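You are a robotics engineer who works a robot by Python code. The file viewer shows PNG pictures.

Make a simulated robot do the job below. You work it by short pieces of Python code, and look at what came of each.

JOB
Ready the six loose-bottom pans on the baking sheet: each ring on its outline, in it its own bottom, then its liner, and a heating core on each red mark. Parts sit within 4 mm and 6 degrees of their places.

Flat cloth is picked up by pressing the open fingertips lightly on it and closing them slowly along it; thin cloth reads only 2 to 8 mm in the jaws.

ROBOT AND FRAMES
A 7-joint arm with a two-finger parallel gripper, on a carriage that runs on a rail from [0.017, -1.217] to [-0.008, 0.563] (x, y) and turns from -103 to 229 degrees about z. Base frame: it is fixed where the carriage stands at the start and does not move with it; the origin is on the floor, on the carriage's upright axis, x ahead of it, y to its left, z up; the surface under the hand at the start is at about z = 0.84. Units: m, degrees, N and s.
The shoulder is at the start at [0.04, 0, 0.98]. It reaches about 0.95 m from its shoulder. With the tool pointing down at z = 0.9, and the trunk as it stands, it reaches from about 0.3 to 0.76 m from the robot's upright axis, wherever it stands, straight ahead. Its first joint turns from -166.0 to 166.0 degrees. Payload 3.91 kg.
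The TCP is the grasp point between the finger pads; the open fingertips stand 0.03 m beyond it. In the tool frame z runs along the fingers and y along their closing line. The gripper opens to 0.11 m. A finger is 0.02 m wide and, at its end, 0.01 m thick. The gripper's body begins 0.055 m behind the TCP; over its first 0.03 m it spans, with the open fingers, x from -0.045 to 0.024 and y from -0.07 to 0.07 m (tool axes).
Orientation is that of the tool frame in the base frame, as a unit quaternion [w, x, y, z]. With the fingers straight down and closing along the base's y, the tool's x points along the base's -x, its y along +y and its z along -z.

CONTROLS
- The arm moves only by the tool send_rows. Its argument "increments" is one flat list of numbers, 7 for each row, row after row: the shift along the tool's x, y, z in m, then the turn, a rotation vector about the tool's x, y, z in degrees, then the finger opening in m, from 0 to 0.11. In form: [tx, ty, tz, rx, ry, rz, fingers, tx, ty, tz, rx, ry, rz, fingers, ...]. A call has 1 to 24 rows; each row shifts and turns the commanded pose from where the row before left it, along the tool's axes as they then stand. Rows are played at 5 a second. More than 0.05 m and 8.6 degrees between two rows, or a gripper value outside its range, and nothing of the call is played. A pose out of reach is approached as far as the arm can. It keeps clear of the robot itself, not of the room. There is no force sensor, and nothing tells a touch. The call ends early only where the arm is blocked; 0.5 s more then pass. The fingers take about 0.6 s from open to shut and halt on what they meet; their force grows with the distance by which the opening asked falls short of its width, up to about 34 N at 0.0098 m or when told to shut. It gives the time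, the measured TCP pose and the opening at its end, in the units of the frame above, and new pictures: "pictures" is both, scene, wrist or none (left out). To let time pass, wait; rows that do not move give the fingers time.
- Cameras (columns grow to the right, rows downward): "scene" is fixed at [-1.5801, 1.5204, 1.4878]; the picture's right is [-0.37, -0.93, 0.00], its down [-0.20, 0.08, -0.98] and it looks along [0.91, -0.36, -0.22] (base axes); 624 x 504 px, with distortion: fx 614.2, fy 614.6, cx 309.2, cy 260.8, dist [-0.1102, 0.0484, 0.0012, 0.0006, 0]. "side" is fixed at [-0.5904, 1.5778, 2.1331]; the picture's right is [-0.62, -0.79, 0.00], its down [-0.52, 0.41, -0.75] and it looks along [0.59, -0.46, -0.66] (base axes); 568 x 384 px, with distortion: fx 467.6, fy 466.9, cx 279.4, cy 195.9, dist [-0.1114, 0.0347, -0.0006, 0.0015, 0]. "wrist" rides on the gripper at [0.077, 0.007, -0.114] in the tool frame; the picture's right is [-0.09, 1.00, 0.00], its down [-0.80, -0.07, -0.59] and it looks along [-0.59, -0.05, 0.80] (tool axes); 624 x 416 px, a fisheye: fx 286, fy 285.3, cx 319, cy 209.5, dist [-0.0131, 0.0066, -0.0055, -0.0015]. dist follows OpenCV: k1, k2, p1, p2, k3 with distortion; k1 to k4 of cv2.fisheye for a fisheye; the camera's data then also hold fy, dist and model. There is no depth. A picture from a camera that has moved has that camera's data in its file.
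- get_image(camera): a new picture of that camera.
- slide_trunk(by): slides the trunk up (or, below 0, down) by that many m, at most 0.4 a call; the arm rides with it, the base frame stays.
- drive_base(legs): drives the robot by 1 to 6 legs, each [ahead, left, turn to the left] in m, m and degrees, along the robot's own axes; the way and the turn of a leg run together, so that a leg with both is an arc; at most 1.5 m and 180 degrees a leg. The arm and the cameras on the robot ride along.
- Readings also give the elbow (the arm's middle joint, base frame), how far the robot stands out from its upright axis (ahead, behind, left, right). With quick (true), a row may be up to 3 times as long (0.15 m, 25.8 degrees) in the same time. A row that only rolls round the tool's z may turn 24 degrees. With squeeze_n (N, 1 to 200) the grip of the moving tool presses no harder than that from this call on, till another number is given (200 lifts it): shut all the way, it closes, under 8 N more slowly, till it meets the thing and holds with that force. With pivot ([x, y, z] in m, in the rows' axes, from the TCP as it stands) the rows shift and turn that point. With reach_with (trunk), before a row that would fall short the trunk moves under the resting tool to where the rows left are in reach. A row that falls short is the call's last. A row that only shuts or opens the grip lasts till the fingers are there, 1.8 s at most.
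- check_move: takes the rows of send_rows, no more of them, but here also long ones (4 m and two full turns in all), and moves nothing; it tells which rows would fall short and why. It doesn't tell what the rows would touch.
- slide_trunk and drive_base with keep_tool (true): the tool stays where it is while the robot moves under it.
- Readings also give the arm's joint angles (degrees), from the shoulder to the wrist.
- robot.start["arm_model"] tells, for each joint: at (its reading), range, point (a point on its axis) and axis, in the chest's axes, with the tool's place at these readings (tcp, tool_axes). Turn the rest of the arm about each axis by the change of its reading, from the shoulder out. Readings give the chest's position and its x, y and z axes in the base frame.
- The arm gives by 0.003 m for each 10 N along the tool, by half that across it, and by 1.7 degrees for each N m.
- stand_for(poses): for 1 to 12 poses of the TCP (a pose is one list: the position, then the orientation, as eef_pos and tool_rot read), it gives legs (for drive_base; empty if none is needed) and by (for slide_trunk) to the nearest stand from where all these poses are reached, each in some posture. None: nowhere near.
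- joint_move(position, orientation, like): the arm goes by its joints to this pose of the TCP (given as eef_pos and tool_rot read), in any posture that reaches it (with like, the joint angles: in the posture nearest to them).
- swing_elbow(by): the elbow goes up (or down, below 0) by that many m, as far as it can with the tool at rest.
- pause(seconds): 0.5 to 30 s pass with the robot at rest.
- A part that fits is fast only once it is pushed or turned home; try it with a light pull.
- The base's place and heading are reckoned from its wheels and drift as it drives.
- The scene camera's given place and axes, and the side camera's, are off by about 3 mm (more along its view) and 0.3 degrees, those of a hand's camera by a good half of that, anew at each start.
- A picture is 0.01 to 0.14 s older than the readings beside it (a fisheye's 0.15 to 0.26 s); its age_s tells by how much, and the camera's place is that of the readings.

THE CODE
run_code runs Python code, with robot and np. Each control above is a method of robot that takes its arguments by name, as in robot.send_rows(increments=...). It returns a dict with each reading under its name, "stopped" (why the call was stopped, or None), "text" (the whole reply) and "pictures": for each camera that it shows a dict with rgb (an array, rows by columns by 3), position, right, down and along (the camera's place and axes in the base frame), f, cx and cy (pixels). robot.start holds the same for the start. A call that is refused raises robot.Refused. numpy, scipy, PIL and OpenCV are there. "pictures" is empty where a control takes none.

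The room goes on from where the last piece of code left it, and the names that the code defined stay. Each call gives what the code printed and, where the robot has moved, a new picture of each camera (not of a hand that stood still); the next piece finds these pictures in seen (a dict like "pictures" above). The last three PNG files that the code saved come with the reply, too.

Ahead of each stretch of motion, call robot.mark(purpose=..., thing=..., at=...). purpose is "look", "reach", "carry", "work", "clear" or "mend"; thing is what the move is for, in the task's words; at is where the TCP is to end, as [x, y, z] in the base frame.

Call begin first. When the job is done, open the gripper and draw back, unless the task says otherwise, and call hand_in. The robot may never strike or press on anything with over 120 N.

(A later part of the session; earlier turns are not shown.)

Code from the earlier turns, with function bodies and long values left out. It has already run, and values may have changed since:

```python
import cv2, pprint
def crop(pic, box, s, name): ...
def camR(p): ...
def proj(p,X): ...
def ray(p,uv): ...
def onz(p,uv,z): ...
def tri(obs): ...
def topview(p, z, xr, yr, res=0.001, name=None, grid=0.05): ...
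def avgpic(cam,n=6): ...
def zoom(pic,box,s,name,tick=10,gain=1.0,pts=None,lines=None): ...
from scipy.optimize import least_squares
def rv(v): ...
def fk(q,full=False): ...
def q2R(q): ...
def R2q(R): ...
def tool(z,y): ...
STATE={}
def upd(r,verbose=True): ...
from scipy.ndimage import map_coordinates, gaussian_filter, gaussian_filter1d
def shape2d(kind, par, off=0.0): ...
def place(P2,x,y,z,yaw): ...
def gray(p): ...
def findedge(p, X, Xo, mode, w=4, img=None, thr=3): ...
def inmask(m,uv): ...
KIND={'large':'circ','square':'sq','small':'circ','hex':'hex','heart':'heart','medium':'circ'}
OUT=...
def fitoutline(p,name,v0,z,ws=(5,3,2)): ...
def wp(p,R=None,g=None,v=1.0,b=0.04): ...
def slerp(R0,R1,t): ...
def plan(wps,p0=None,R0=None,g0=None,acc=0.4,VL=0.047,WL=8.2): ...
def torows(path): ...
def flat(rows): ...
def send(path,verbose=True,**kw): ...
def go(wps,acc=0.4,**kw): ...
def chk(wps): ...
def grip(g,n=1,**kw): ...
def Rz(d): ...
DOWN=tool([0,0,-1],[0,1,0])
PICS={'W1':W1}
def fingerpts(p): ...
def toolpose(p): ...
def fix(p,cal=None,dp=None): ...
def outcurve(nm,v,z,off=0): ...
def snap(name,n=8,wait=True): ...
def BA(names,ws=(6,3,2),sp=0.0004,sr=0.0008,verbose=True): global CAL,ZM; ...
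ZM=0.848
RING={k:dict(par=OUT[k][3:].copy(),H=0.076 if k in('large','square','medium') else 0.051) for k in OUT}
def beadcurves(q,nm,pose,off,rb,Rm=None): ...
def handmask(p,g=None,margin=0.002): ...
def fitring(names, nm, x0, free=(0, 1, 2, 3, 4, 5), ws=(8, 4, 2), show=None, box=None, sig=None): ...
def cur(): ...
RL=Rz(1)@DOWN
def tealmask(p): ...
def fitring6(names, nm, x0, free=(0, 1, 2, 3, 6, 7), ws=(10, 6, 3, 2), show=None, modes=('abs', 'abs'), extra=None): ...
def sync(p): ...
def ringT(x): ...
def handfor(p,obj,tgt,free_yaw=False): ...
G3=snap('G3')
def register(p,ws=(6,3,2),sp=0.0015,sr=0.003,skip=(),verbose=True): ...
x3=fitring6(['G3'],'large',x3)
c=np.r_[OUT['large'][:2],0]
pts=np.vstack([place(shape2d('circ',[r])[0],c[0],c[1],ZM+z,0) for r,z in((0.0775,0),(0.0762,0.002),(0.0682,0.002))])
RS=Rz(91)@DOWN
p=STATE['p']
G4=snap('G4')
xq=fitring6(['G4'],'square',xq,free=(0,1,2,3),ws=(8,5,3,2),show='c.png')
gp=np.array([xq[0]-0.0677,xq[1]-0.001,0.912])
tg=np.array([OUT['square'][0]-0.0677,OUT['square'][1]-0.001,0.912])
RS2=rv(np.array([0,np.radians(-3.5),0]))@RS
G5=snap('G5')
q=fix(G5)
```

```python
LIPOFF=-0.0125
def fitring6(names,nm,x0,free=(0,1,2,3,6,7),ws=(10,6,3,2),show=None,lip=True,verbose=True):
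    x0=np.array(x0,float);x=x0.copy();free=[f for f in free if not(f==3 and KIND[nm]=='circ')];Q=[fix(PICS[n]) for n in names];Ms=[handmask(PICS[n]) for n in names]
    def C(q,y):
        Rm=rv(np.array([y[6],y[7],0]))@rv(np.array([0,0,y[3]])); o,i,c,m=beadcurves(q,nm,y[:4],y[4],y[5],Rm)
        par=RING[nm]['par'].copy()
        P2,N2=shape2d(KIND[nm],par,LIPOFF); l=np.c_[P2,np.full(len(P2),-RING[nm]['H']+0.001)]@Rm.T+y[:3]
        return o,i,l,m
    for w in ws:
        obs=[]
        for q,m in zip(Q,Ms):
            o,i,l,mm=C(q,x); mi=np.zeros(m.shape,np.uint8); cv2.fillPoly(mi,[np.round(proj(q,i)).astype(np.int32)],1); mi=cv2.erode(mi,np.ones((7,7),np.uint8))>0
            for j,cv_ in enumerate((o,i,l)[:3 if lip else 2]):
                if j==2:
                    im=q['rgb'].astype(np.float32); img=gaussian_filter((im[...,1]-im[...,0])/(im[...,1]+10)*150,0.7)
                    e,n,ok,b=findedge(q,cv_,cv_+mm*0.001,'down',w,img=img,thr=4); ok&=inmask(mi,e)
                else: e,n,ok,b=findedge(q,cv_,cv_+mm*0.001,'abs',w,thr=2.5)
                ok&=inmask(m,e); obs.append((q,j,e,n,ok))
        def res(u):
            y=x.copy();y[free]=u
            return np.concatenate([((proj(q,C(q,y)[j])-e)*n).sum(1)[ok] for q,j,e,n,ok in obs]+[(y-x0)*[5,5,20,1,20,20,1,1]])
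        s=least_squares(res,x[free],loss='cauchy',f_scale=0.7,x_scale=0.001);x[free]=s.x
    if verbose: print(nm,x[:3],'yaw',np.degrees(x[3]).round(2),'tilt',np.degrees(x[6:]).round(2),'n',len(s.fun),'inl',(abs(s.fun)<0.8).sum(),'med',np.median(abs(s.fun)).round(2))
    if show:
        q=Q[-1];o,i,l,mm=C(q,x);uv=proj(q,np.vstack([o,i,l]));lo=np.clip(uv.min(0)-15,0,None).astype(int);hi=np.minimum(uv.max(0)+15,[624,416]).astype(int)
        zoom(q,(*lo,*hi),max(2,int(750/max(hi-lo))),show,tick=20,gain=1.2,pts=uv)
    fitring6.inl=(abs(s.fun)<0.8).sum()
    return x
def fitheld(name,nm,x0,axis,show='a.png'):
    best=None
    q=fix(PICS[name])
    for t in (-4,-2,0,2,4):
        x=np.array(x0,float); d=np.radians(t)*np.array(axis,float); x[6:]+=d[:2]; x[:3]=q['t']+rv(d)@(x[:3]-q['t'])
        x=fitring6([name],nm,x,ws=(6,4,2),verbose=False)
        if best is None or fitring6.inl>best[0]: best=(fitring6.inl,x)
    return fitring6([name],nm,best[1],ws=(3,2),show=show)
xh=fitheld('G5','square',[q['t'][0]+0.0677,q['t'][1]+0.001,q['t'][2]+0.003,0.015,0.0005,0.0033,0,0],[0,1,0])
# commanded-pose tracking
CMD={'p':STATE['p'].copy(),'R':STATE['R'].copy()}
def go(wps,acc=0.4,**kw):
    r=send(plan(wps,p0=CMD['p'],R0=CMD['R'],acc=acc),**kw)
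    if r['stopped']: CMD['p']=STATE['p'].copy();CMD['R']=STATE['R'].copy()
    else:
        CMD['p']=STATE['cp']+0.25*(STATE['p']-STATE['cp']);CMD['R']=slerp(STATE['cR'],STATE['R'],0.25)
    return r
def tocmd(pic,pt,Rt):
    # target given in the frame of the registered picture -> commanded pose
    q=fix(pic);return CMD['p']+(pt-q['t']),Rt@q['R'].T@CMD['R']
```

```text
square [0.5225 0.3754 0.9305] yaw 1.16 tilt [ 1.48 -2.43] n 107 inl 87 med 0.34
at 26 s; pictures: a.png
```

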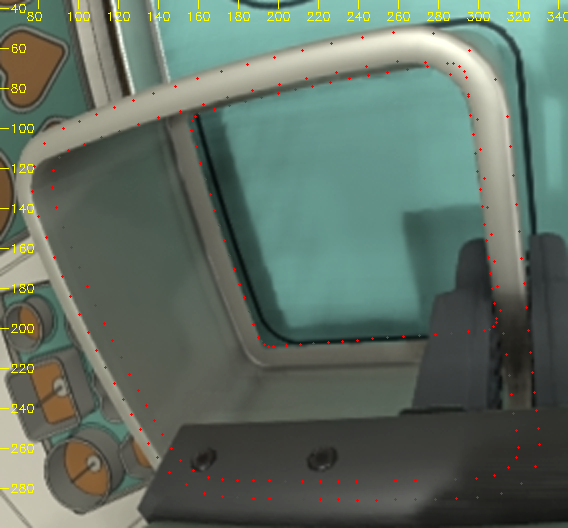

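```python
import inspect
def metal(p):
    if 'met' not in p:
        im=gaussian_filter(p['rgb'].astype(np.float32),(0.5,0.5,0)); p['met']=im.mean(2)-1.5*np.maximum(0,abs(im[...,1]-im[...,0]+3)-4)
    return p['met']
def fitring6(names,nm,x0,free=(0,1,2,3,6,7),ws=(10,6,3,2),show=None,lip=True,verbose=True):
    x0=np.array(x0,float);x=x0.copy();free=[f for f in free if not(f==3 and KIND[nm]=='circ')]
    for n in names: metal(PICS[n])
    Q=[fix(PICS[n]) for n in names];Ms=[handmask(PICS[n]) for n in names]
    def C(q,y):
        Rm=rv(np.array([y[6],y[7],0]))@rv(np.array([0,0,y[3]])); o,i,c,m=beadcurves(q,nm,y[:4],y[4],y[5],Rm)
        P2,N2=shape2d(KIND[nm],RING[nm]['par'],LIPOFF); l=np.c_[P2,np.full(len(P2),-RING[nm]['H']+0.001)]@Rm.T+y[:3]
        return o,i,l,m
    for w in ws:
        obs=[]
        for q,m in zip(Q,Ms):
            o,i,l,mm=C(q,x); mi=np.zeros(m.shape,np.uint8); cv2.fillPoly(mi,[np.round(proj(q,i)).astype(np.int32)],1); mi=cv2.erode(mi,np.ones((7,7),np.uint8))>0
            for j,cv_ in enumerate((o,i,l)[:3 if lip else 2]):
                if j==2:
                    im=q['rgb'].astype(np.float32); img=gaussian_filter((im[...,1]-im[...,0])/(im[...,1]+10)*150,0.7)
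                    e,n,ok,b=findedge(q,cv_,cv_+mm*0.001,'down',w,img=img,thr=4); ok&=inmask(mi,e)
                else: e,n,ok,b=findedge(q,cv_,cv_+mm*0.001,('down','up')[j],w,img=q['met'],thr=3)
                ok&=inmask(m,e); obs.append((q,j,e,n,ok))
        def res(u):
            y=x.copy();y[free]=u
            return np.concatenate([((proj(q,C(q,y)[j])-e)*n).sum(1)[ok] for q,j,e,n,ok in obs]+[(y-x0)*[5,5,20,1,20,20,1,1]])
        s=least_squares(res,x[free],loss='cauchy',f_scale=1.0,x_scale=0.001);x[free]=s.x
    if verbose: print(nm,x[:3],'yaw',np.degrees(x[3]).round(2),'tilt',np.degrees(x[6:]).round(2),'n',len(s.fun),'inl',(abs(s.fun)<1).sum(),'med',np.median(abs(s.fun)).round(2))
    if show:
        q=Q[-1];o,i,l,mm=C(q,x);uv=proj(q,np.vstack([o,i,l]));lo=np.clip(uv.min(0)-15,0,None).astype(int);hi=np.minimum(uv.max(0)+15,[624,416]).astype(int)
        zoom(q,(*lo,*hi),max(2,int(750/max(hi-lo))),show,tick=20,gain=1.2,pts=uv)
    fitring6.inl=(abs(s.fun)<1).sum()
    return x
q=fix(G5)
xh=fitheld('G5','square',[q['t'][0]+0.0677,q['t'][1]+0.001,q['t'][2]+0.003,0.015,0.0005,0.0033,0,0],[0,1,0])
print(q['t'])
```

```text
square [0.521  0.3739 0.9413] yaw 1.03 tilt [-0.77  0.67] n 100 inl 77 med 0.47
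[0.4532 0.3733 0.9372]
at 26 s; pictures: a.png
```

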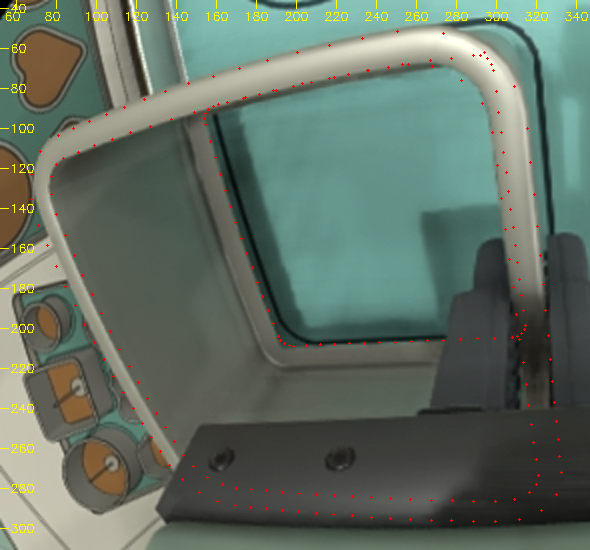

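```python
YAW=0.016
def setring(picname,nm,xh,dz=-0.0005):
    p=PICS[picname]; zb=ZM+RING[nm]['H']
    yaw=YAW if KIND[nm]!='circ' else None
    po,Ro=ringT(xh)
    pt,Rt=handfor(p,(po,Ro),(np.array([OUT[nm][0],OUT[nm][1],zb+dz]),rv(np.array([0,0,xh[3] if yaw is None else yaw]))))
    pc,Rc=tocmd(p,pt,Rt)
    go([wp(pc+[0,0,0.012],Rc,v=0.4,b=0.006),wp(pc,Rc,v=0.22)])
    n=picname+'s';g=snap(n);register(g)
    x=fitring6([n],nm,[OUT[nm][0],OUT[nm][1],zb,YAW,0.0005,0.0033,0,0],ws=(6,4,2),show='a.png')
    bot=x[:3]+ringT(x)[1]@[0,0,-RING[nm]['H']]
    print('top off mm',(x[:2]-OUT[nm][:2])*1e3,'bottom off',(bot-np.r_[OUT[nm][:2],ZM])*1e3)
    return x
x=setring('G5','square',xh)
```

```text
rows 3 t 26.9 p [0.4537 0.3764 0.9126] err mm [ 0.6 -0.1  1.9] deg [0.04 0.03 0.22] open 0.0073 q [6.3, 19.8, -22.9, 113.2, 14.3, 46.3, -128.2]
reg [ 0.36 -1.29 -0.74 -0.02 -0.15 -0.09] [('square', 14), ('small', 26), ('heart', 63), ('medium', 31)] med 0.136
square [0.5211 0.3765 0.915 ] yaw 1.35 tilt [ 0.93 -0.39] n 101 inl 76 med 0.41
top off mm [ 0.0694 -0.1303] bottom off [ 0.5863  1.1055 -0.8563]
at 27 s; pictures: scene, wrist, side, a.png
```

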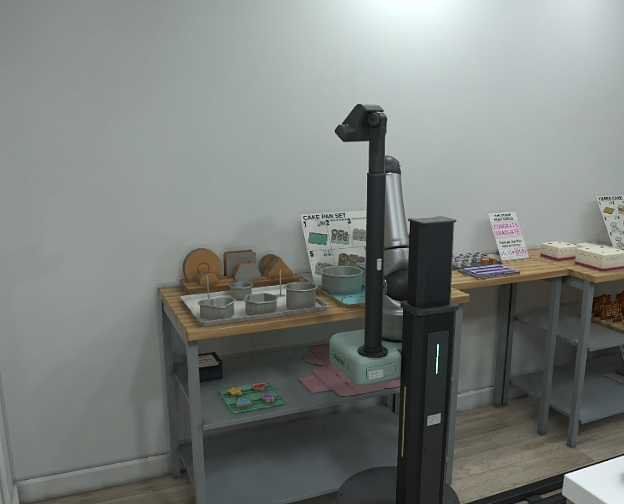

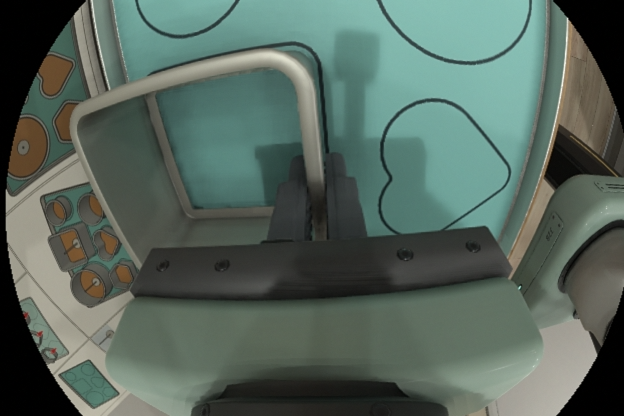

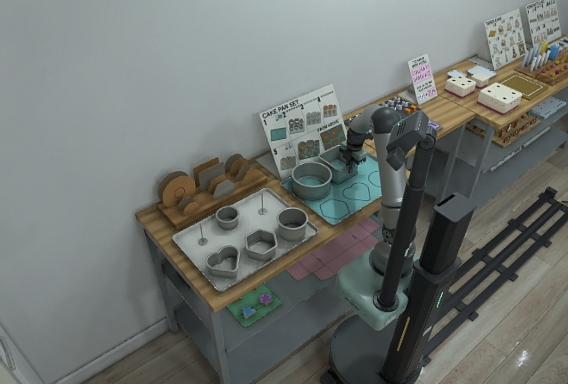

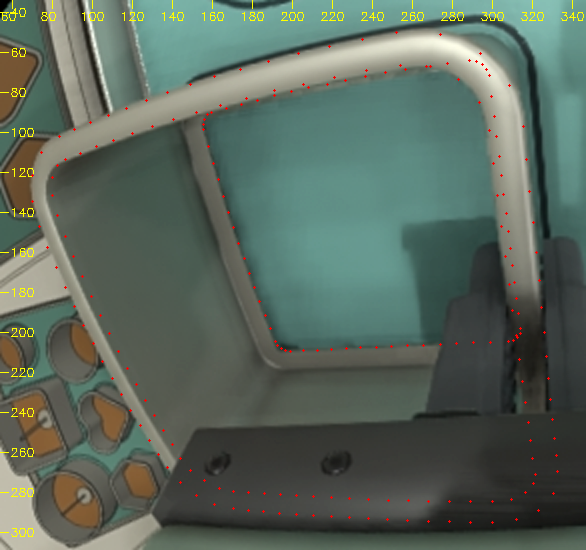

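```python
def release(thing,g=0.028):
    robot.mark(purpose='clear',thing=thing,at=list(STATE['p']+[0,0,0.08])); grip(g)
release('square ring')
gp=np.array([0.545-0.0425,0.9345,0.888])
robot.mark(purpose='reach',thing='small round ring',at=list(gp))
p=CMD['p']
go([wp(p+[0,0,0.1],RS,0.03,b=0.04),wp([gp[0]-0.01,gp[1]-0.02,1.005],RS,0.03,b=0.04),wp(gp+[0,0,0.07],RS,0.03)])
G6=snap('G6')
xs=fitring6(['G6'],'small',[0.545,0.935,0.890,0,0.0005,0.0033,0,0],free=(0,1,2),ws=(10,6,3,2),show='b.png',lip=False)
zoom(G6,(0,0,624,300),2,'a.png',tick=50,gain=1.2)
```

```text
grip 0.028 -> 0.0284 t 27.9 p [0.4538 0.3763 0.9126] None
rows 17 t 31.8 p [0.502  0.9352 0.9599] err mm [-0.5  0.7  1.9] deg [ 0.   -0.16 -0.03] open 0.0297 q [-41.4, 35.7, -5.8, 76.8, 3.6, 67.6, -55.1]
small [0.5481 0.9404 0.8871] yaw 0.0 tilt [0. 0.] n 104 inl 99 med 0.2
at 32 s; pictures: scene, wrist, side, b.png, a.png
```

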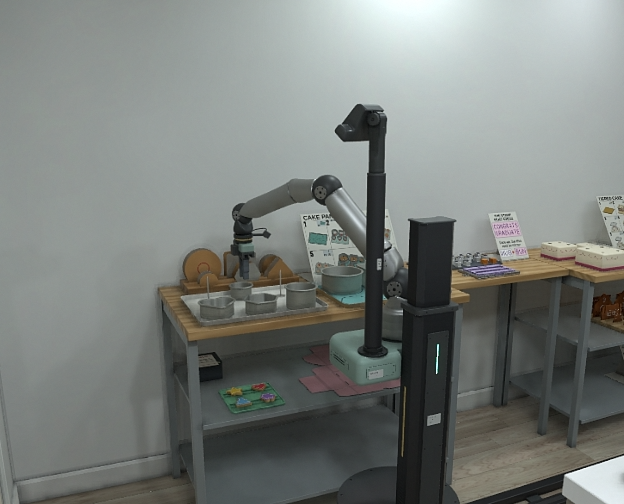

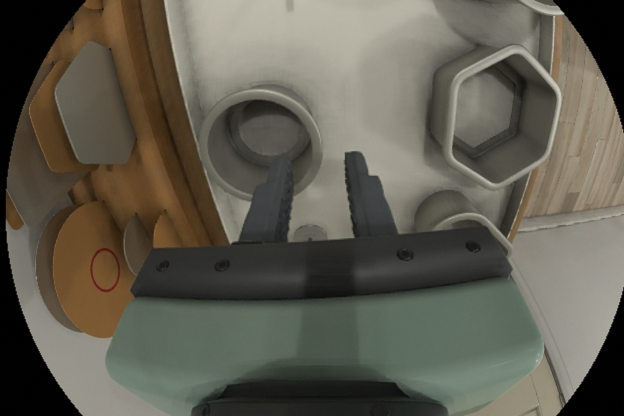

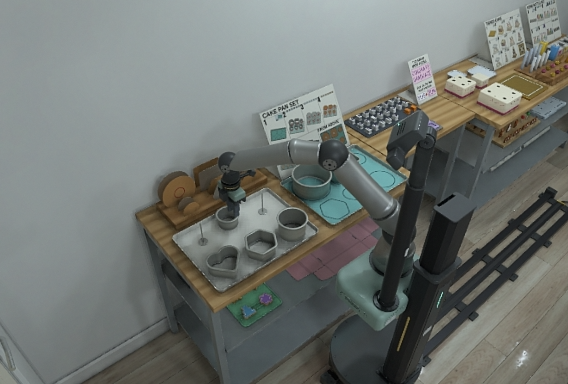

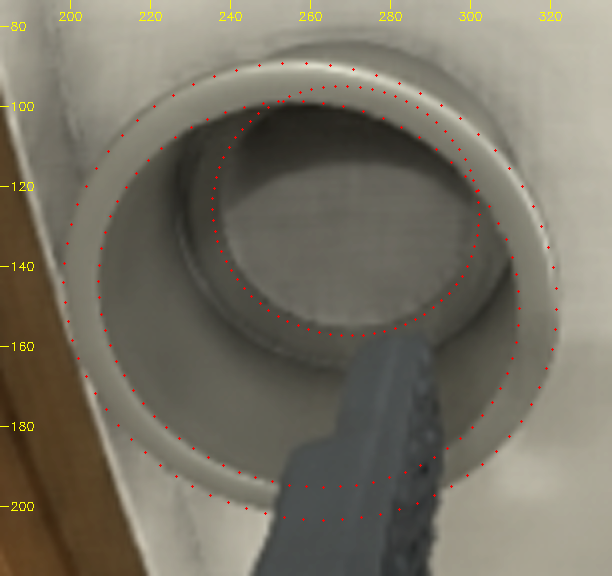

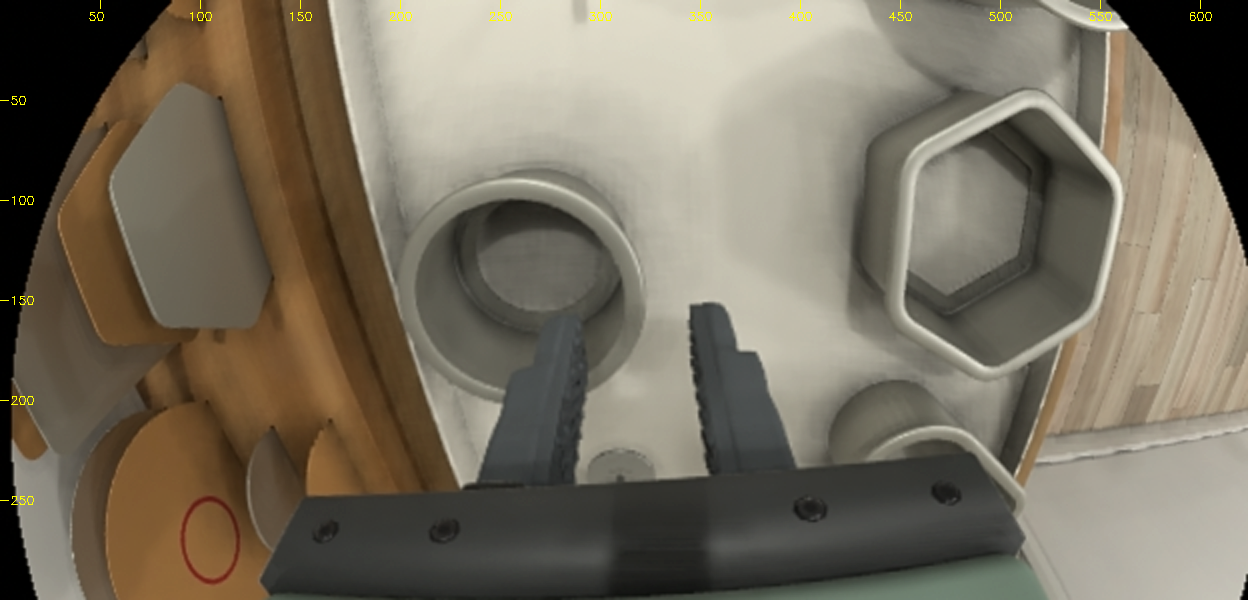

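```python
xs=fitring6(['W2c','G6'],'small',[0.546,0.937,0.890,0,0.0,0.0033,0,0],free=(0,1,2,4),ws=(5,3,2),lip=False);print(xs)
xhex=fitring6(['W1','G6'],'hex',[0.347,0.93,0.890,0.015,0.0,0.0033,0,0],free=(0,1,2,3,4),ws=(14,10,5,3,2),lip=False,show='b.png');print(xhex)
xs=fitring6(['G6'],'small',[0.547,0.938,0.890,0,0.0,0.0033,0,0],free=(0,1,4),ws=(5,3,2),lip=False)
gp,_=tocmd(G6,np.array([xs[0]-0.042,xs[1]-0.0007,0.888]),RS)
go([wp(gp+[0,0,0.04],RS,0.026,b=0.02),wp(gp,RS,0.026,v=0.6)])
grip(0.0)
tg=np.array([OUT['small'][0]-0.042,OUT['small'][1]-0.0007,0.888])
robot.mark(purpose='carry',thing='small round ring',at=list(tg))
RS2=rv(np.array([0,np.radians(-2),0]))@RS
go([wp(gp+[0,0,0.135],RS,b=0.04),wp(tg+[0,0,0.125],RS2,b=0.04),wp(tg+[0,0,0.025],RS2,v=0.8)])
G7=snap('G7');register(G7)
q=fix(G7)
xh=fitheld('G7','small',[q['t'][0]+0.042,q['t'][1]+0.001,q['t'][2]+0.003,0,xs[4],0.0033,0,0],[0,1,0])
```

```text
small [0.5481 0.9397 0.8883] yaw 0.0 tilt [0. 0.] n 230 inl 212 med 0.52
[0.5481 0.9397 0.8883 0.     0.0002 0.0033 0.     0.    ]
hex [0.3537 0.9192 0.8906] yaw 0.68 tilt [0. 0.] n 223 inl 149 med 0.61
[ 0.3537  0.9192  0.8906  0.0119 -0.0019  0.0033  0.      0.    ]
small [0.5473 0.9392 0.89  ] yaw 0.0 tilt [0. 0.] n 103 inl 99 med 0.18
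rows 4 t 33.5 p [0.5047 0.9371 0.886 ] err mm [ 0.7 -0.5  0.9] deg [ 0.16 -0.16 -0.03] open 0.027 q [-40.9, 40.3, -4.9, 81.1, 3.6, 58.6, -55.1]
grip 0.0 -> 0.0084 t 34.0 p [0.5044 0.937  0.8874] None
rows 22 t 39.0 p [0.4919 0.2438 0.913 ] err mm [-0.7 -2.6  0. ] deg [-0.06 -0.03 -0.19] open 0.0084 q [20.0, 33.3, -22.1, 91.6, 15.8, 56.5, -137.5]
reg [ 0.84  1.89 -2.15 -0.2  -0.08 -0.09] [('small', 34), ('medium', 72)] med 0.08800000000000001
small [0.5309 0.2476 0.9207] yaw 0.0 tilt [2.25 2.45] n 95 inl 78 med 0.54
at 39 s; pictures: scene, wrist, side, b.png, a.png
```

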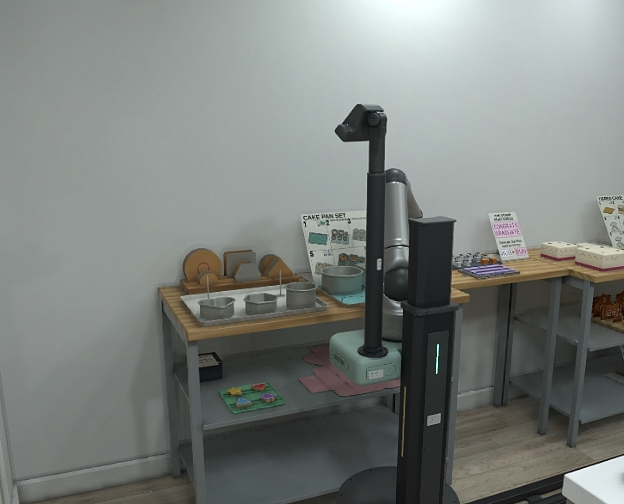

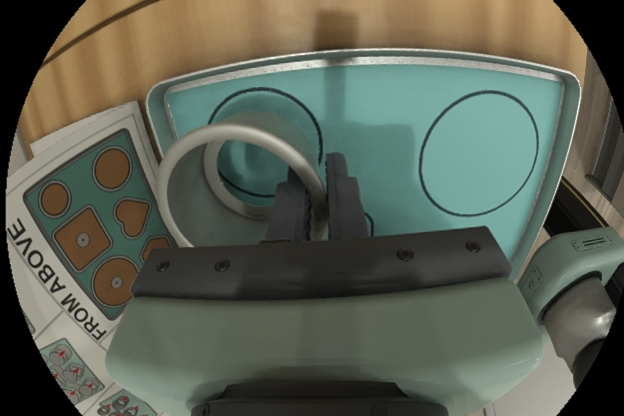

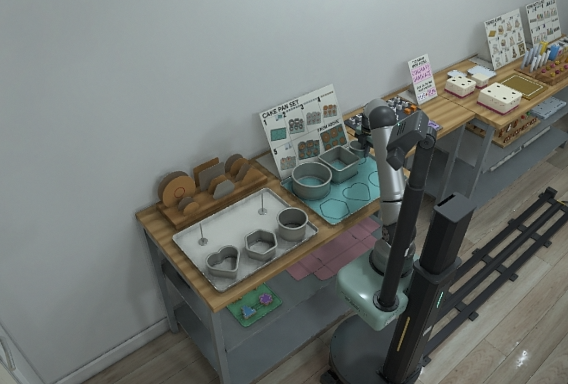

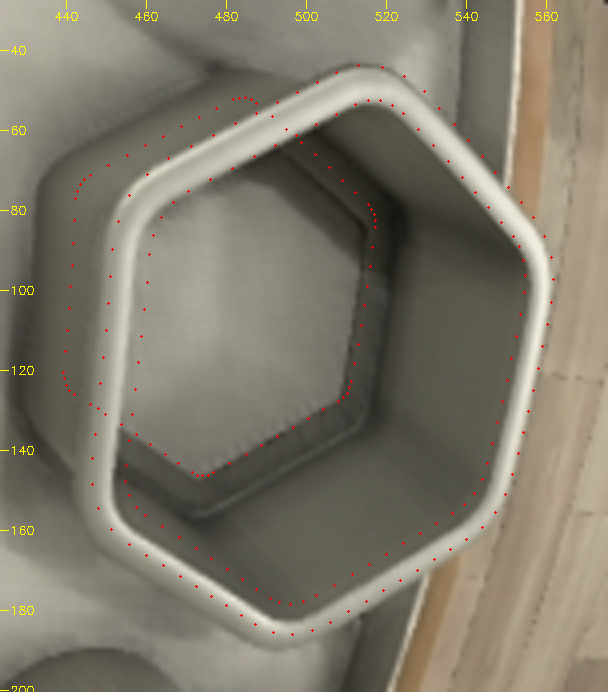

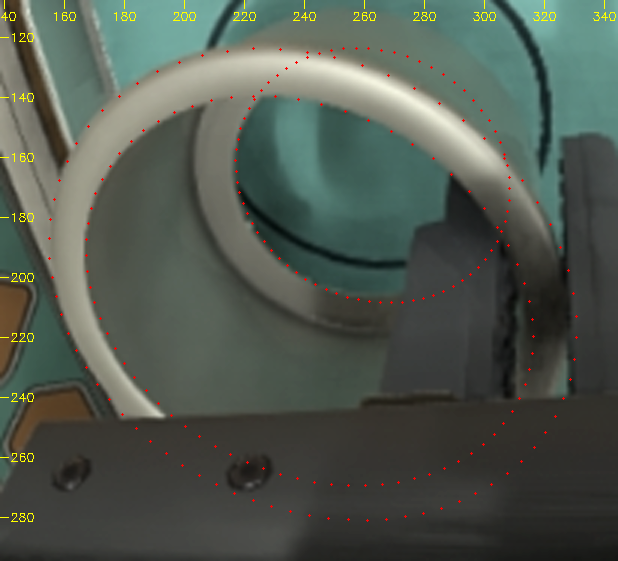

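```python
def fitgrip(name,nm,gdir,gr,dz=0.002,yaw0=None,show='a.png',off=0.0,ws=(8,5,3,2),gt=0.0):
    # gdir: world unit vector from grip point to part origin (horizontal), gr: distance ; gt: sideways offset
    p=PICS[name];metal(p);q=fix(p);m=handmask(p);gdir=np.array(gdir,float);side=np.cross([0,0,1],gdir);yaw0=YAW if yaw0 is None else yaw0
    def X(u):
        Rm=rv(side*u[0]+gdir*u[1]+np.array([0,0,u[2]]));c=q['t']+np.array([0,0,dz+u[5]])+Rm@(gdir*(gr+u[3])+side*(gt+u[4]))
        v=side*u[0]+gdir*u[1]
        return np.array([*c,yaw0+u[2],off+u[6],0.0033+u[7],v[0],v[1]])
    def C(u):
        y=X(u);Rm=ringT(y)[1];o,i,c,mm=beadcurves(q,nm,y[:4],y[4],y[5],Rm)
        P2,N2=shape2d(KIND[nm],RING[nm]['par'],LIPOFF+u[8]); return o,i,np.c_[P2,np.full(len(P2),-RING[nm]['H']+0.001)]@Rm.T+y[:3],mm
    SG=np.array([0.06,0.015,0.02 if KIND[nm]!='circ' else 0.0001,0.0005,0.002,0.0012,0.0005,0.0003,0.0006]);best=None
    im=q['rgb'].astype(np.float32); img=gaussian_filter((im[...,1]-im[...,0])/(im[...,1]+10)*150,0.7)
    for d0 in(-0.04,0,0.04):
        u=np.zeros(9);u[0]=d0
        for w in ws:
            o,i,l,mm=C(u); mi=np.zeros(m.shape,np.uint8); cv2.fillPoly(mi,[np.round(proj(q,i)).astype(np.int32)],1); mi=cv2.erode(mi,np.ones((7,7),np.uint8))>0;obs=[]
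            for j,cv_ in enumerate((o,i,l)):
                e,n,ok,b=findedge(q,cv_,cv_+mm*0.001,('down','up','down')[j],w,img=img if j==2 else q['met'],thr=3)
                ok&=inmask(m,e)&(inmask(mi,e) if j==2 else True);obs.append((e,n,ok))
            def res(u):
                c=C(u);r=np.concatenate([((proj(q,c[j])-e)*n).sum(1)[ok] for j,(e,n,ok) in enumerate(obs)])
                return np.r_[np.sign(r)*np.sqrt(np.log1p(r*r))/1.0,u/SG]
            s=least_squares(res,u,x_scale=SG);u=s.x
        sc=(abs(s.fun[:-9])<0.8).sum()
        if best is None or sc>best[0]: best=(sc,u,len(s.fun)-9)
    u=best[1];x=X(u)
    print(nm,x[:3],'yaw',np.degrees(x[3]).round(2),'tilt',np.degrees(x[6:]).round(2),'inl',best[0],best[2],'u mm',(u[3:]*1e3).round(1))
    if show:
        o,i,l,mm=C(u);uv=proj(q,np.vstack([o,i,l]));lo=np.clip(uv.min(0)-15,0,None).astype(int);hi=np.minimum(uv.max(0)+15,[624,416]).astype(int)
        zoom(q,(*lo,*hi),max(2,int(650/max(hi-lo))),show,tick=20,gain=1.2,pts=uv)
    return x
xh=fitgrip('G7','small',[1,0.017,0],0.0425)
fitgrip('G5s','square',[1,0.017,0],0.068,show=None);fitgrip('G3','large',[-0.02,1,0],0.0802,show=None)
```

```text
small [0.533  0.2505 0.9158] yaw 0.92 tilt [1.97 1.03] inl 68 86 u mm [-0.3  3.4  1.8  1.  -0.1 -1. ]
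square [0.5212 0.3765 0.917 ] yaw 1.24 tilt [ 0.86 -0.58] inl 93 99 u mm [-0.1 -1.   2.4  0.6  0.3 -1.7]
large [0.5098 0.5432 0.9167] yaw 0.92 tilt [ 0.87 -0.57] inl 101 105 u mm [-0.9 -1.8  0.4  0.7  0.2 -1.6]
at 39 s; pictures: a.png
```

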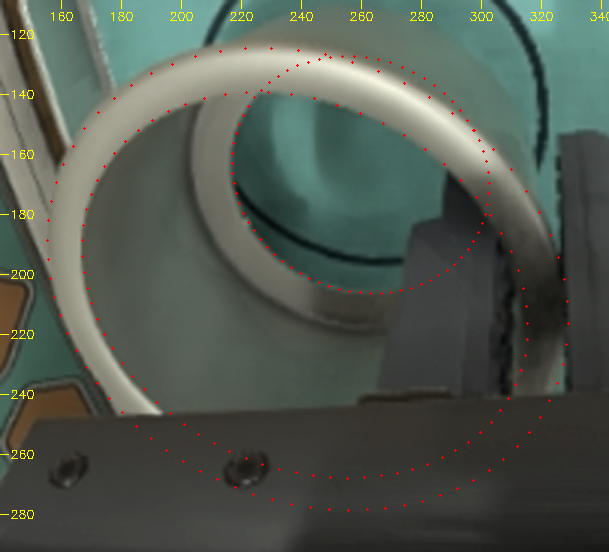

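```python
LIPOFF=-0.0138
def setring(picname,nm,xh,gdir,gr,dz=-0.0005,gt=0.0):
    p=PICS[picname]; zb=ZM+RING[nm]['H']
    yaw=YAW if KIND[nm]!='circ' else xh[3]
    pt,Rt=handfor(p,ringT(xh),(np.array([OUT[nm][0],OUT[nm][1],zb+dz]),rv(np.array([0,0,yaw]))))
    pc,Rc=tocmd(p,pt,Rt)
    go([wp(pc+[0,0,0.012],Rc,v=0.4,b=0.006),wp(pc,Rc,v=0.22)])
    n=picname+'s';g=snap(n);register(g)
    x=fitgrip(n,nm,gdir,gr,gt=gt,show=None)
    bot=x[:3]+ringT(x)[1]@[0,0,-RING[nm]['H']]
    print('top off mm',(x[:2]-OUT[nm][:2])*1e3,'bottom off',(bot-np.r_[OUT[nm][:2],ZM])*1e3)
    showbase(g,nm,'a.png')
    return x
def showbase(g,nm,name):
    q=fix(g);v=OUT[nm]
    uv=proj(q,np.vstack([outcurve(nm,v,ZM,-0.003),outcurve(nm,v,ZM+0.001,LIPOFF),outcurve(nm,v,ZM+RING[nm]['H'],0.0038)]))
    lo=np.clip(uv.min(0)-15,0,None).astype(int);hi=np.minimum(uv.max(0)+15,[624,260]).astype(int)
    zoom(q,(*lo,*hi),max(2,int(800/max(hi-lo))),name,tick=20,gain=1.2,pts=uv)
xh=fitgrip('G7','small',[1,0.017,0],0.0425,show=None,off=0.0005);xh[6]*=0.3
x=setring('G7','small',xh,[1,0.017,0],0.0425,dz=0.0)
```

```text
small [0.5331 0.2506 0.9157] yaw 0.92 tilt [2.   0.67] inl 72 85 u mm [-0.2  3.5  1.4  0.6 -0.  -0.1]
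rows 3 t 40.3 p [0.4925 0.2429 0.888 ] err mm [-1.4  0.8  0.3] deg [ 0.32  0.08 -0.15] open 0.0084 q [21.0, 35.1, -21.1, 92.9, 16.8, 52.7, -138.4]
reg [-2.06  2.67 -1.67 -0.23 -0.09  0.01] [('small', 19), ('medium', 61)] med 0.084
small [0.5344 0.2476 0.8907] yaw 0.92 tilt [ 1.79 -0.08] inl 69 90 u mm [-0.2  3.2  1.4  0.8 -0.  -0.2]
top off mm [-0.166   0.5359] bottom off [-0.0965  2.1309 -0.077 ]
at 41 s; pictures: scene, wrist, side, a.png
```

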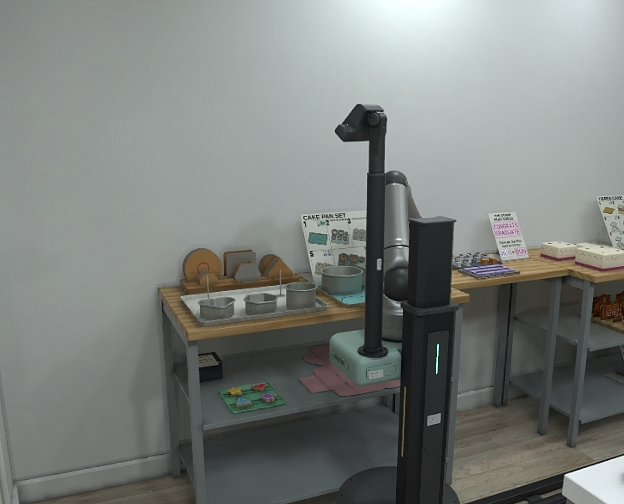

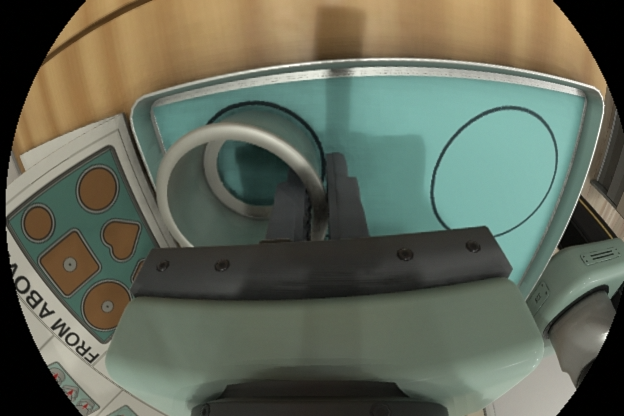

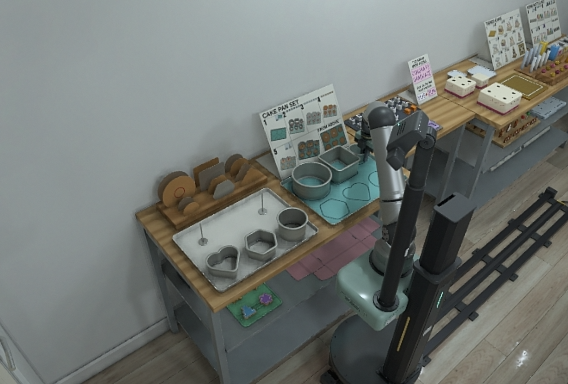

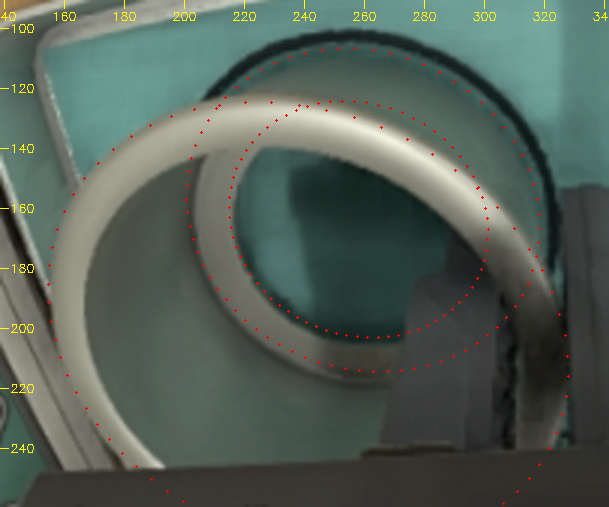

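```python
p=PICS['G7s'];x2=x.copy();x2[6]=np.radians(1.3)
x2[1]+=0.0003
pt,Rt=handfor(p,ringT(x2),(np.array([OUT['small'][0],OUT['small'][1],ZM+0.051]),rv(np.array([0,0,x2[3]]))))
pc,Rc=tocmd(p,pt,Rt);print(pc-CMD['p'])
go([wp(pc,Rc,v=0.2)])
release('small round ring',0.026)
G8=snap('G8');register(G8);showbase(G8,'small','b.png')
xm=fitring6(['W1'],'medium',[0.352,0.768,0.9152,0,0.0005,0.0033,0,0],free=(0,1),ws=(10,6,3,2),lip=False,show='c.png')
```

```text
[ 0.0002 -0.0009  0.0003]
rows 1 t 41.5 p [0.494  0.2402 0.8893] err mm [ 0.3 -1.2  1.2] deg [-0.08  0.13 -0.23] open 0.0084 q [20.0, 34.9, -21.7, 93.2, 15.7, 51.6, -137.6]
grip 0.026 -> 0.0265 t 42.0 p [0.4941 0.2403 0.8893] None
reg [-0.05  1.1  -1.25 -0.28 -0.07 -0.02] [('small', 22), ('medium', 60)] med 0.096
medium [0.3576 0.7704 0.9152] yaw 0.0 tilt [0. 0.] n 146 inl 106 med 0.45
at 43 s; pictures: scene, wrist, side, b.png, c.png
```

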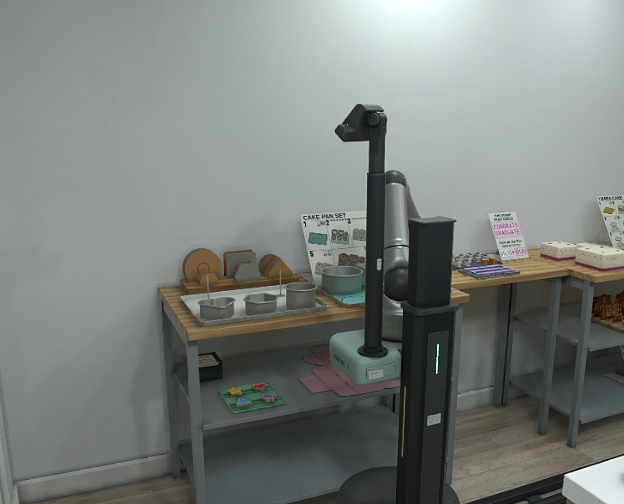

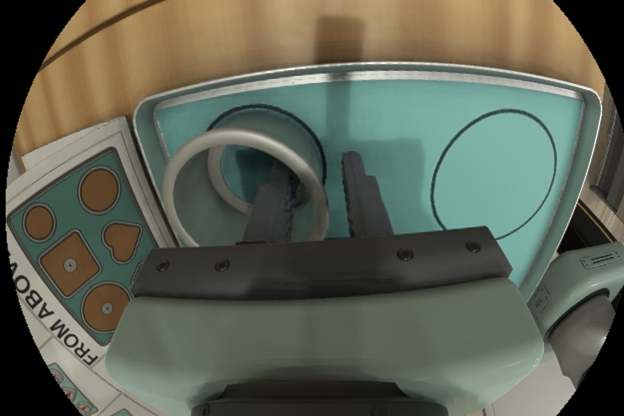

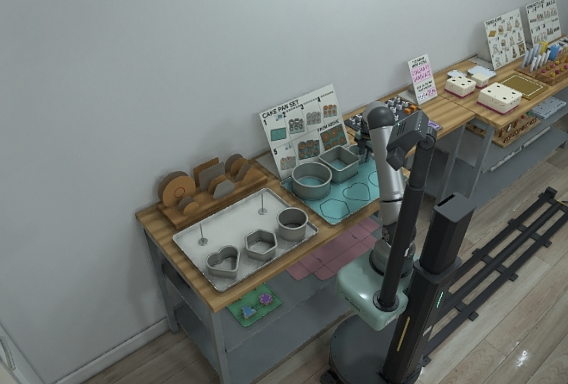

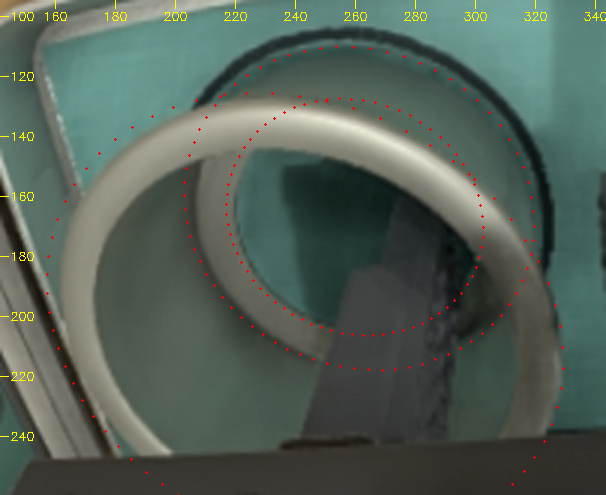

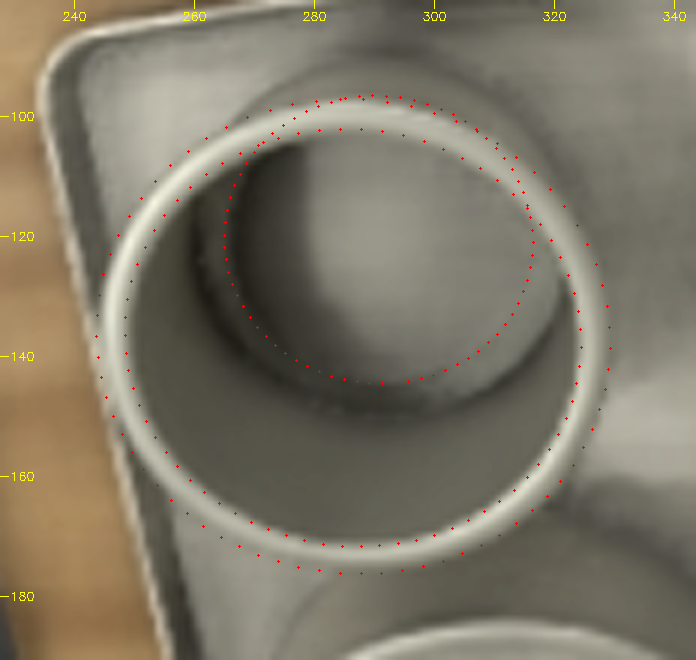

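```python
for k in RING: RING[k]['H']=0.0745 if k in('large','square','medium') else 0.049
gp=np.array([0.3576+0.0555,0.7713,0.912])
robot.mark(purpose='reach',thing='medium round ring',at=list(gp))
p=CMD['p']
go([wp(p+[0,0,0.11],RS,0.028,b=0.04),wp(gp+[0,0,0.075],RS,0.028)])
G9=snap('G9')
xm=fitring6(['G9'],'medium',[0.3576,0.7704,0.9135,0,0.0005,0.0033,0,0],free=(0,1,2),ws=(10,6,3,2),show='b.png',lip=False)
zoom(G9,(0,0,624,300),2,'a.png',tick=50,gain=1.2)
```

```text
rows 16 t 46.3 p [0.4119 0.7699 0.9858] err mm [-1.2 -1.4 -1.2] deg [ 0.    0.   -0.27] open 0.0275 q [-32.6, 10.5, -5.1, 111.0, 1.0, 58.4, -63.2]
medium [0.3542 0.7742 0.9116] yaw 0.0 tilt [0. 0.] n 121 inl 115 med 0.31
at 47 s; pictures: scene, wrist, side, b.png, a.png
```

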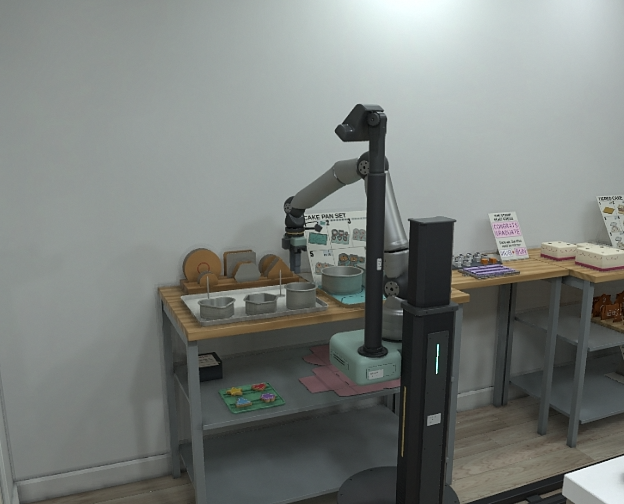

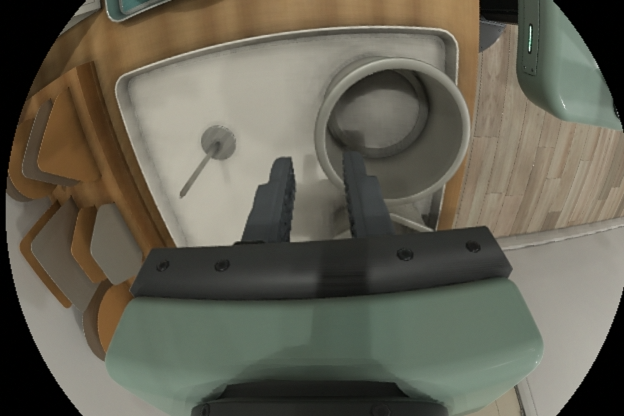

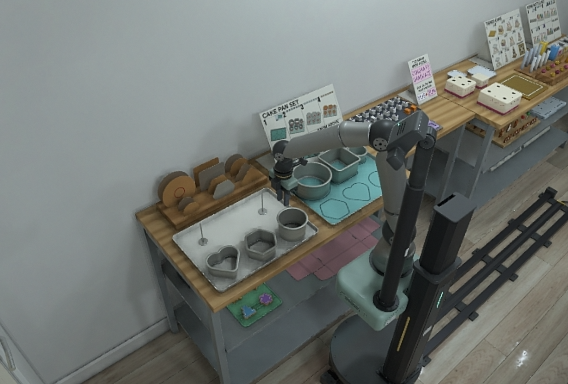

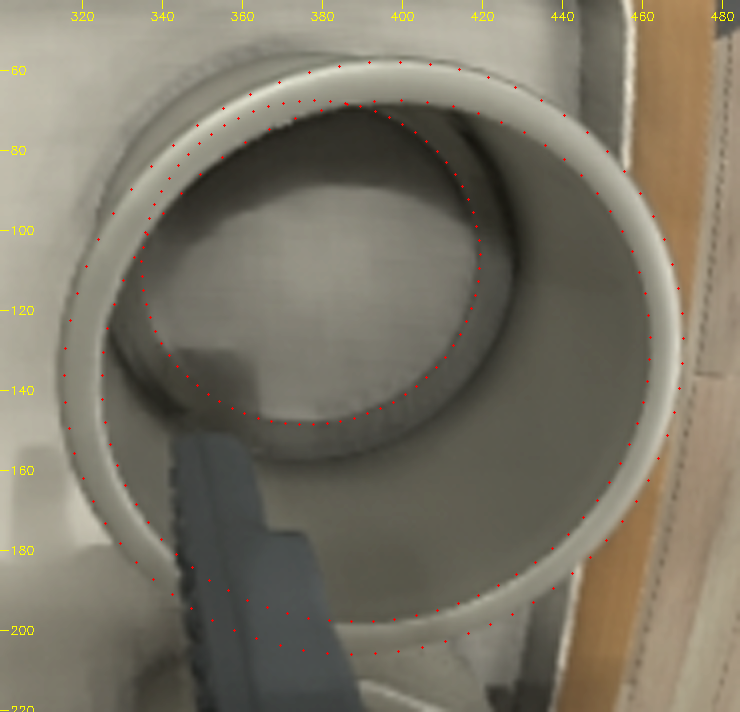

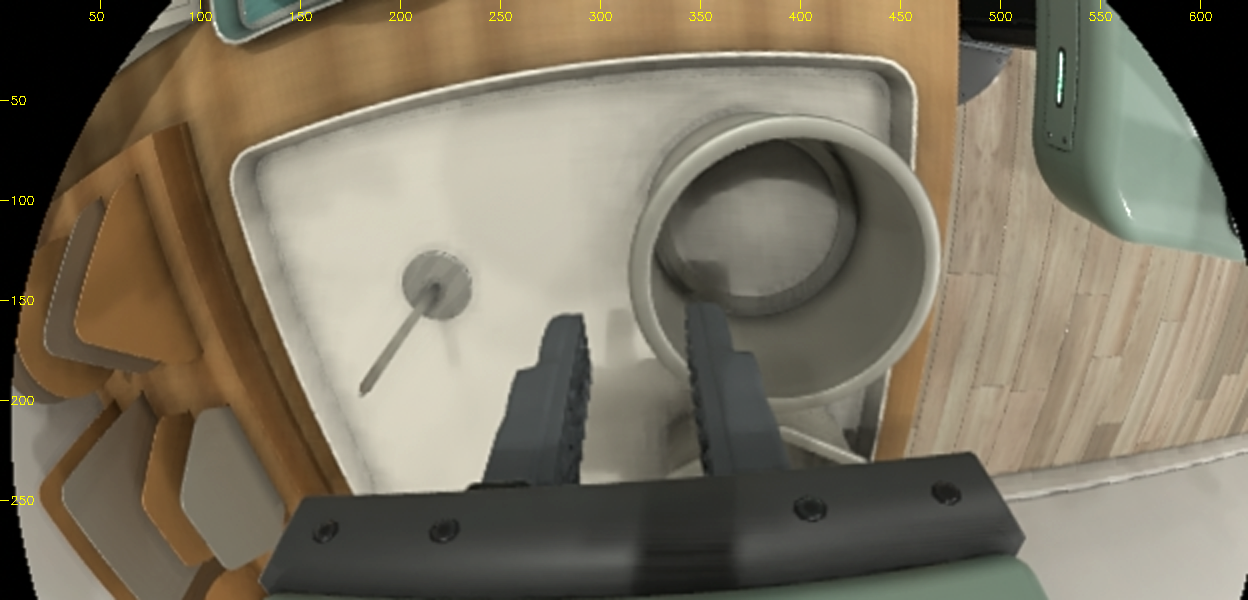

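```python
BA(['W1','W2c','G2','G3','G5','G5s','G7','G7s','G8'],ws=(3,2),sp=0.0009,sr=0.0015)
xm=fitring6(['G9'],'medium',[0.3545,0.7735,ZM+0.0735,0,0.0005,0.0033,0,0],free=(0,1,2),ws=(5,3,2),lip=False)
gp,_=tocmd(G9,np.array([xm[0]+0.0555,xm[1]+0.001,xm[2]-0.002]),RS)
go([wp(gp+[0,0,0.04],RS,0.026,b=0.02),wp(gp,RS,0.026,v=0.6)])
grip(0.0)
tg=np.array([OUT['medium'][0]+0.0555,OUT['medium'][1]+0.001,0.912])
robot.mark(purpose='carry',thing='medium round ring',at=list(tg))
RS2=rv(np.array([0,np.radians(3),0]))@RS
go([wp(gp+[0,0,0.105],RS,b=0.04),wp(tg+[0,0,0.11],RS2,b=0.04),wp(tg+[0,0,0.025],RS2,v=0.8)])
G10=snap('G10');register(G10)
xh=fitgrip('G10','medium',[-1,-0.017,0],0.0555,off=0.0005)
```

```text
cal mm [0.1764 0.0037 1.2573] deg [-0.3182  0.0224  0.0551] sd [0.464  0.3359 0.9411] ZM 0.8408 0.001 rms 0.14928024998106576
large [0.5087 0.5417 0.     0.0802]
square [0.5212 0.3758 0.0164 0.0679 0.0178]
small [ 0.5349  0.2464 -0.      0.0427]
hex [0.3518 0.5538 0.0183 0.0542 0.0188]
heart [0.3772 0.4075 0.0172 0.037  0.0245 0.0572 0.0173]
medium [ 0.3639  0.263  -0.0007  0.0556]
W1 [ -0.01 -10.59   0.67  -0.02  -0.03  -0.03]
W2c [-0.2  -0.02  0.51  0.06  0.   -0.05]
G2 [ 0.18 -0.6   0.09  0.11 -0.09  0.03]
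G3 [-0.86 -0.85 -0.96  0.14 -0.04 -0.08]
G5 [ 0.46  0.57  0.28 -0.01 -0.07 -0.03]
G5s [ 0.54 -2.07  0.08 -0.02 -0.02 -0.05]
G7 [ 1.09  0.91 -1.17 -0.04 -0.02  0.  ]
G7s [-1.81  1.69 -0.66 -0.06 -0.04  0.09]
G8 [ 0.18  0.15 -0.28 -0.07 -0.02  0.08]
medium [0.3544 0.7741 0.9115] yaw 0.0 tilt [0. 0.] n 121 inl 115 med 0.3
rows 4 t 48.1 p [0.4123 0.7737 0.9105] err mm [ 0.7 -0.6  0.3] deg [0.  0.  0.3] open 0.0265 q [-31.9, 16.8, -4.1, 116.3, 1.6, 47.0, -63.8]
grip 0.0 -> 0.0082 t 49.3 p [0.4126 0.7734 0.9106] None
rows 17 t 53.2 p [0.4202 0.2644 0.934 ] err mm [ 0.8  0.4 -3. ] deg [-0.34 -0.09  0.31] open 0.0081 q [14.4, 25.3, -29.1, 102.4, 11.7, 57.8, -138.5]
reg [ 1.62  0.78 -0.26 -0.03 -0.05 -0.07] [('small', 10), ('medium', 32)] med 0.10400000000000001
medium [0.3662 0.2668 0.9365] yaw 0.92 tilt [-0.19  0.22] inl 78 98 u mm [-0.4 -1.8  0.2  0.2 -0.2 -0.3]
at 54 s; pictures: scene, wrist, side, a.png
```

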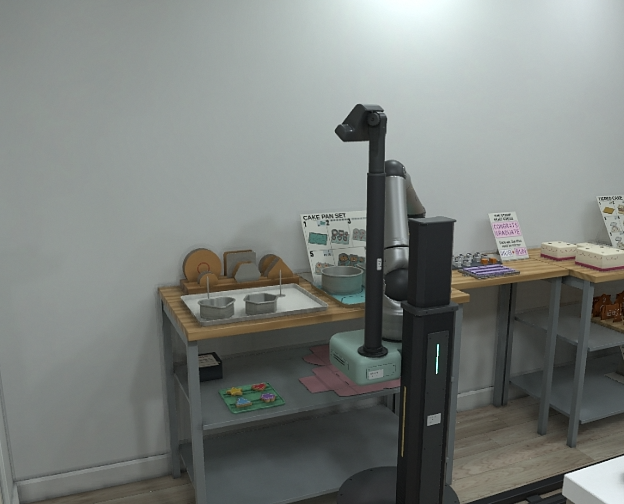

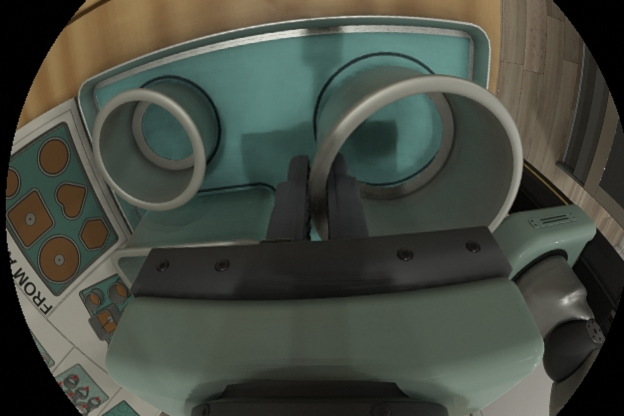

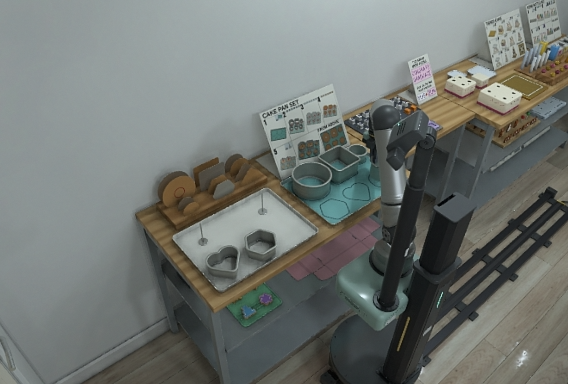

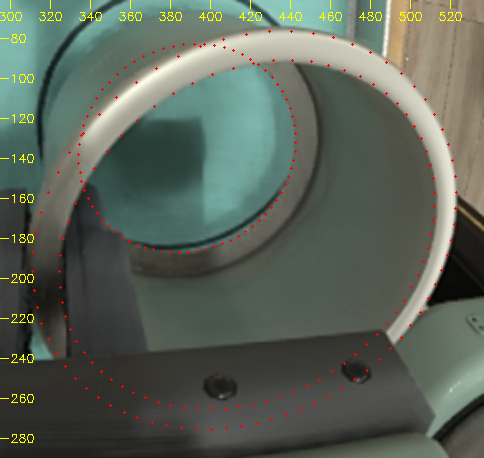

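```python
x=setring('G10','medium',xh,[-1,-0.017,0],0.0555,dz=-0.001)
```

```text
rows 2 t 54.7 p [0.4185 0.2603 0.9126] err mm [ 1.3  0.  -1.7] deg [ 0.03 -0.   -0.27] open 0.0081 q [14.9, 27.2, -29.7, 103.7, 14.0, 55.3, -140.6]
reg [ 1.6  -0.67 -0.59 -0.01 -0.02  0.06] [('small', 8), ('medium', 19)] med 0.11599999999999999
medium [0.3632 0.2625 0.915 ] yaw 0.92 tilt [ 0.3  -0.25] inl 87 97 u mm [-0.6 -2.   0.5  0.5 -0.1 -0.4]
top off mm [-0.6246 -0.5067] bottom off [-0.3045 -0.1152 -0.3509]
at 55 s; pictures: scene, wrist, side, a.png
```

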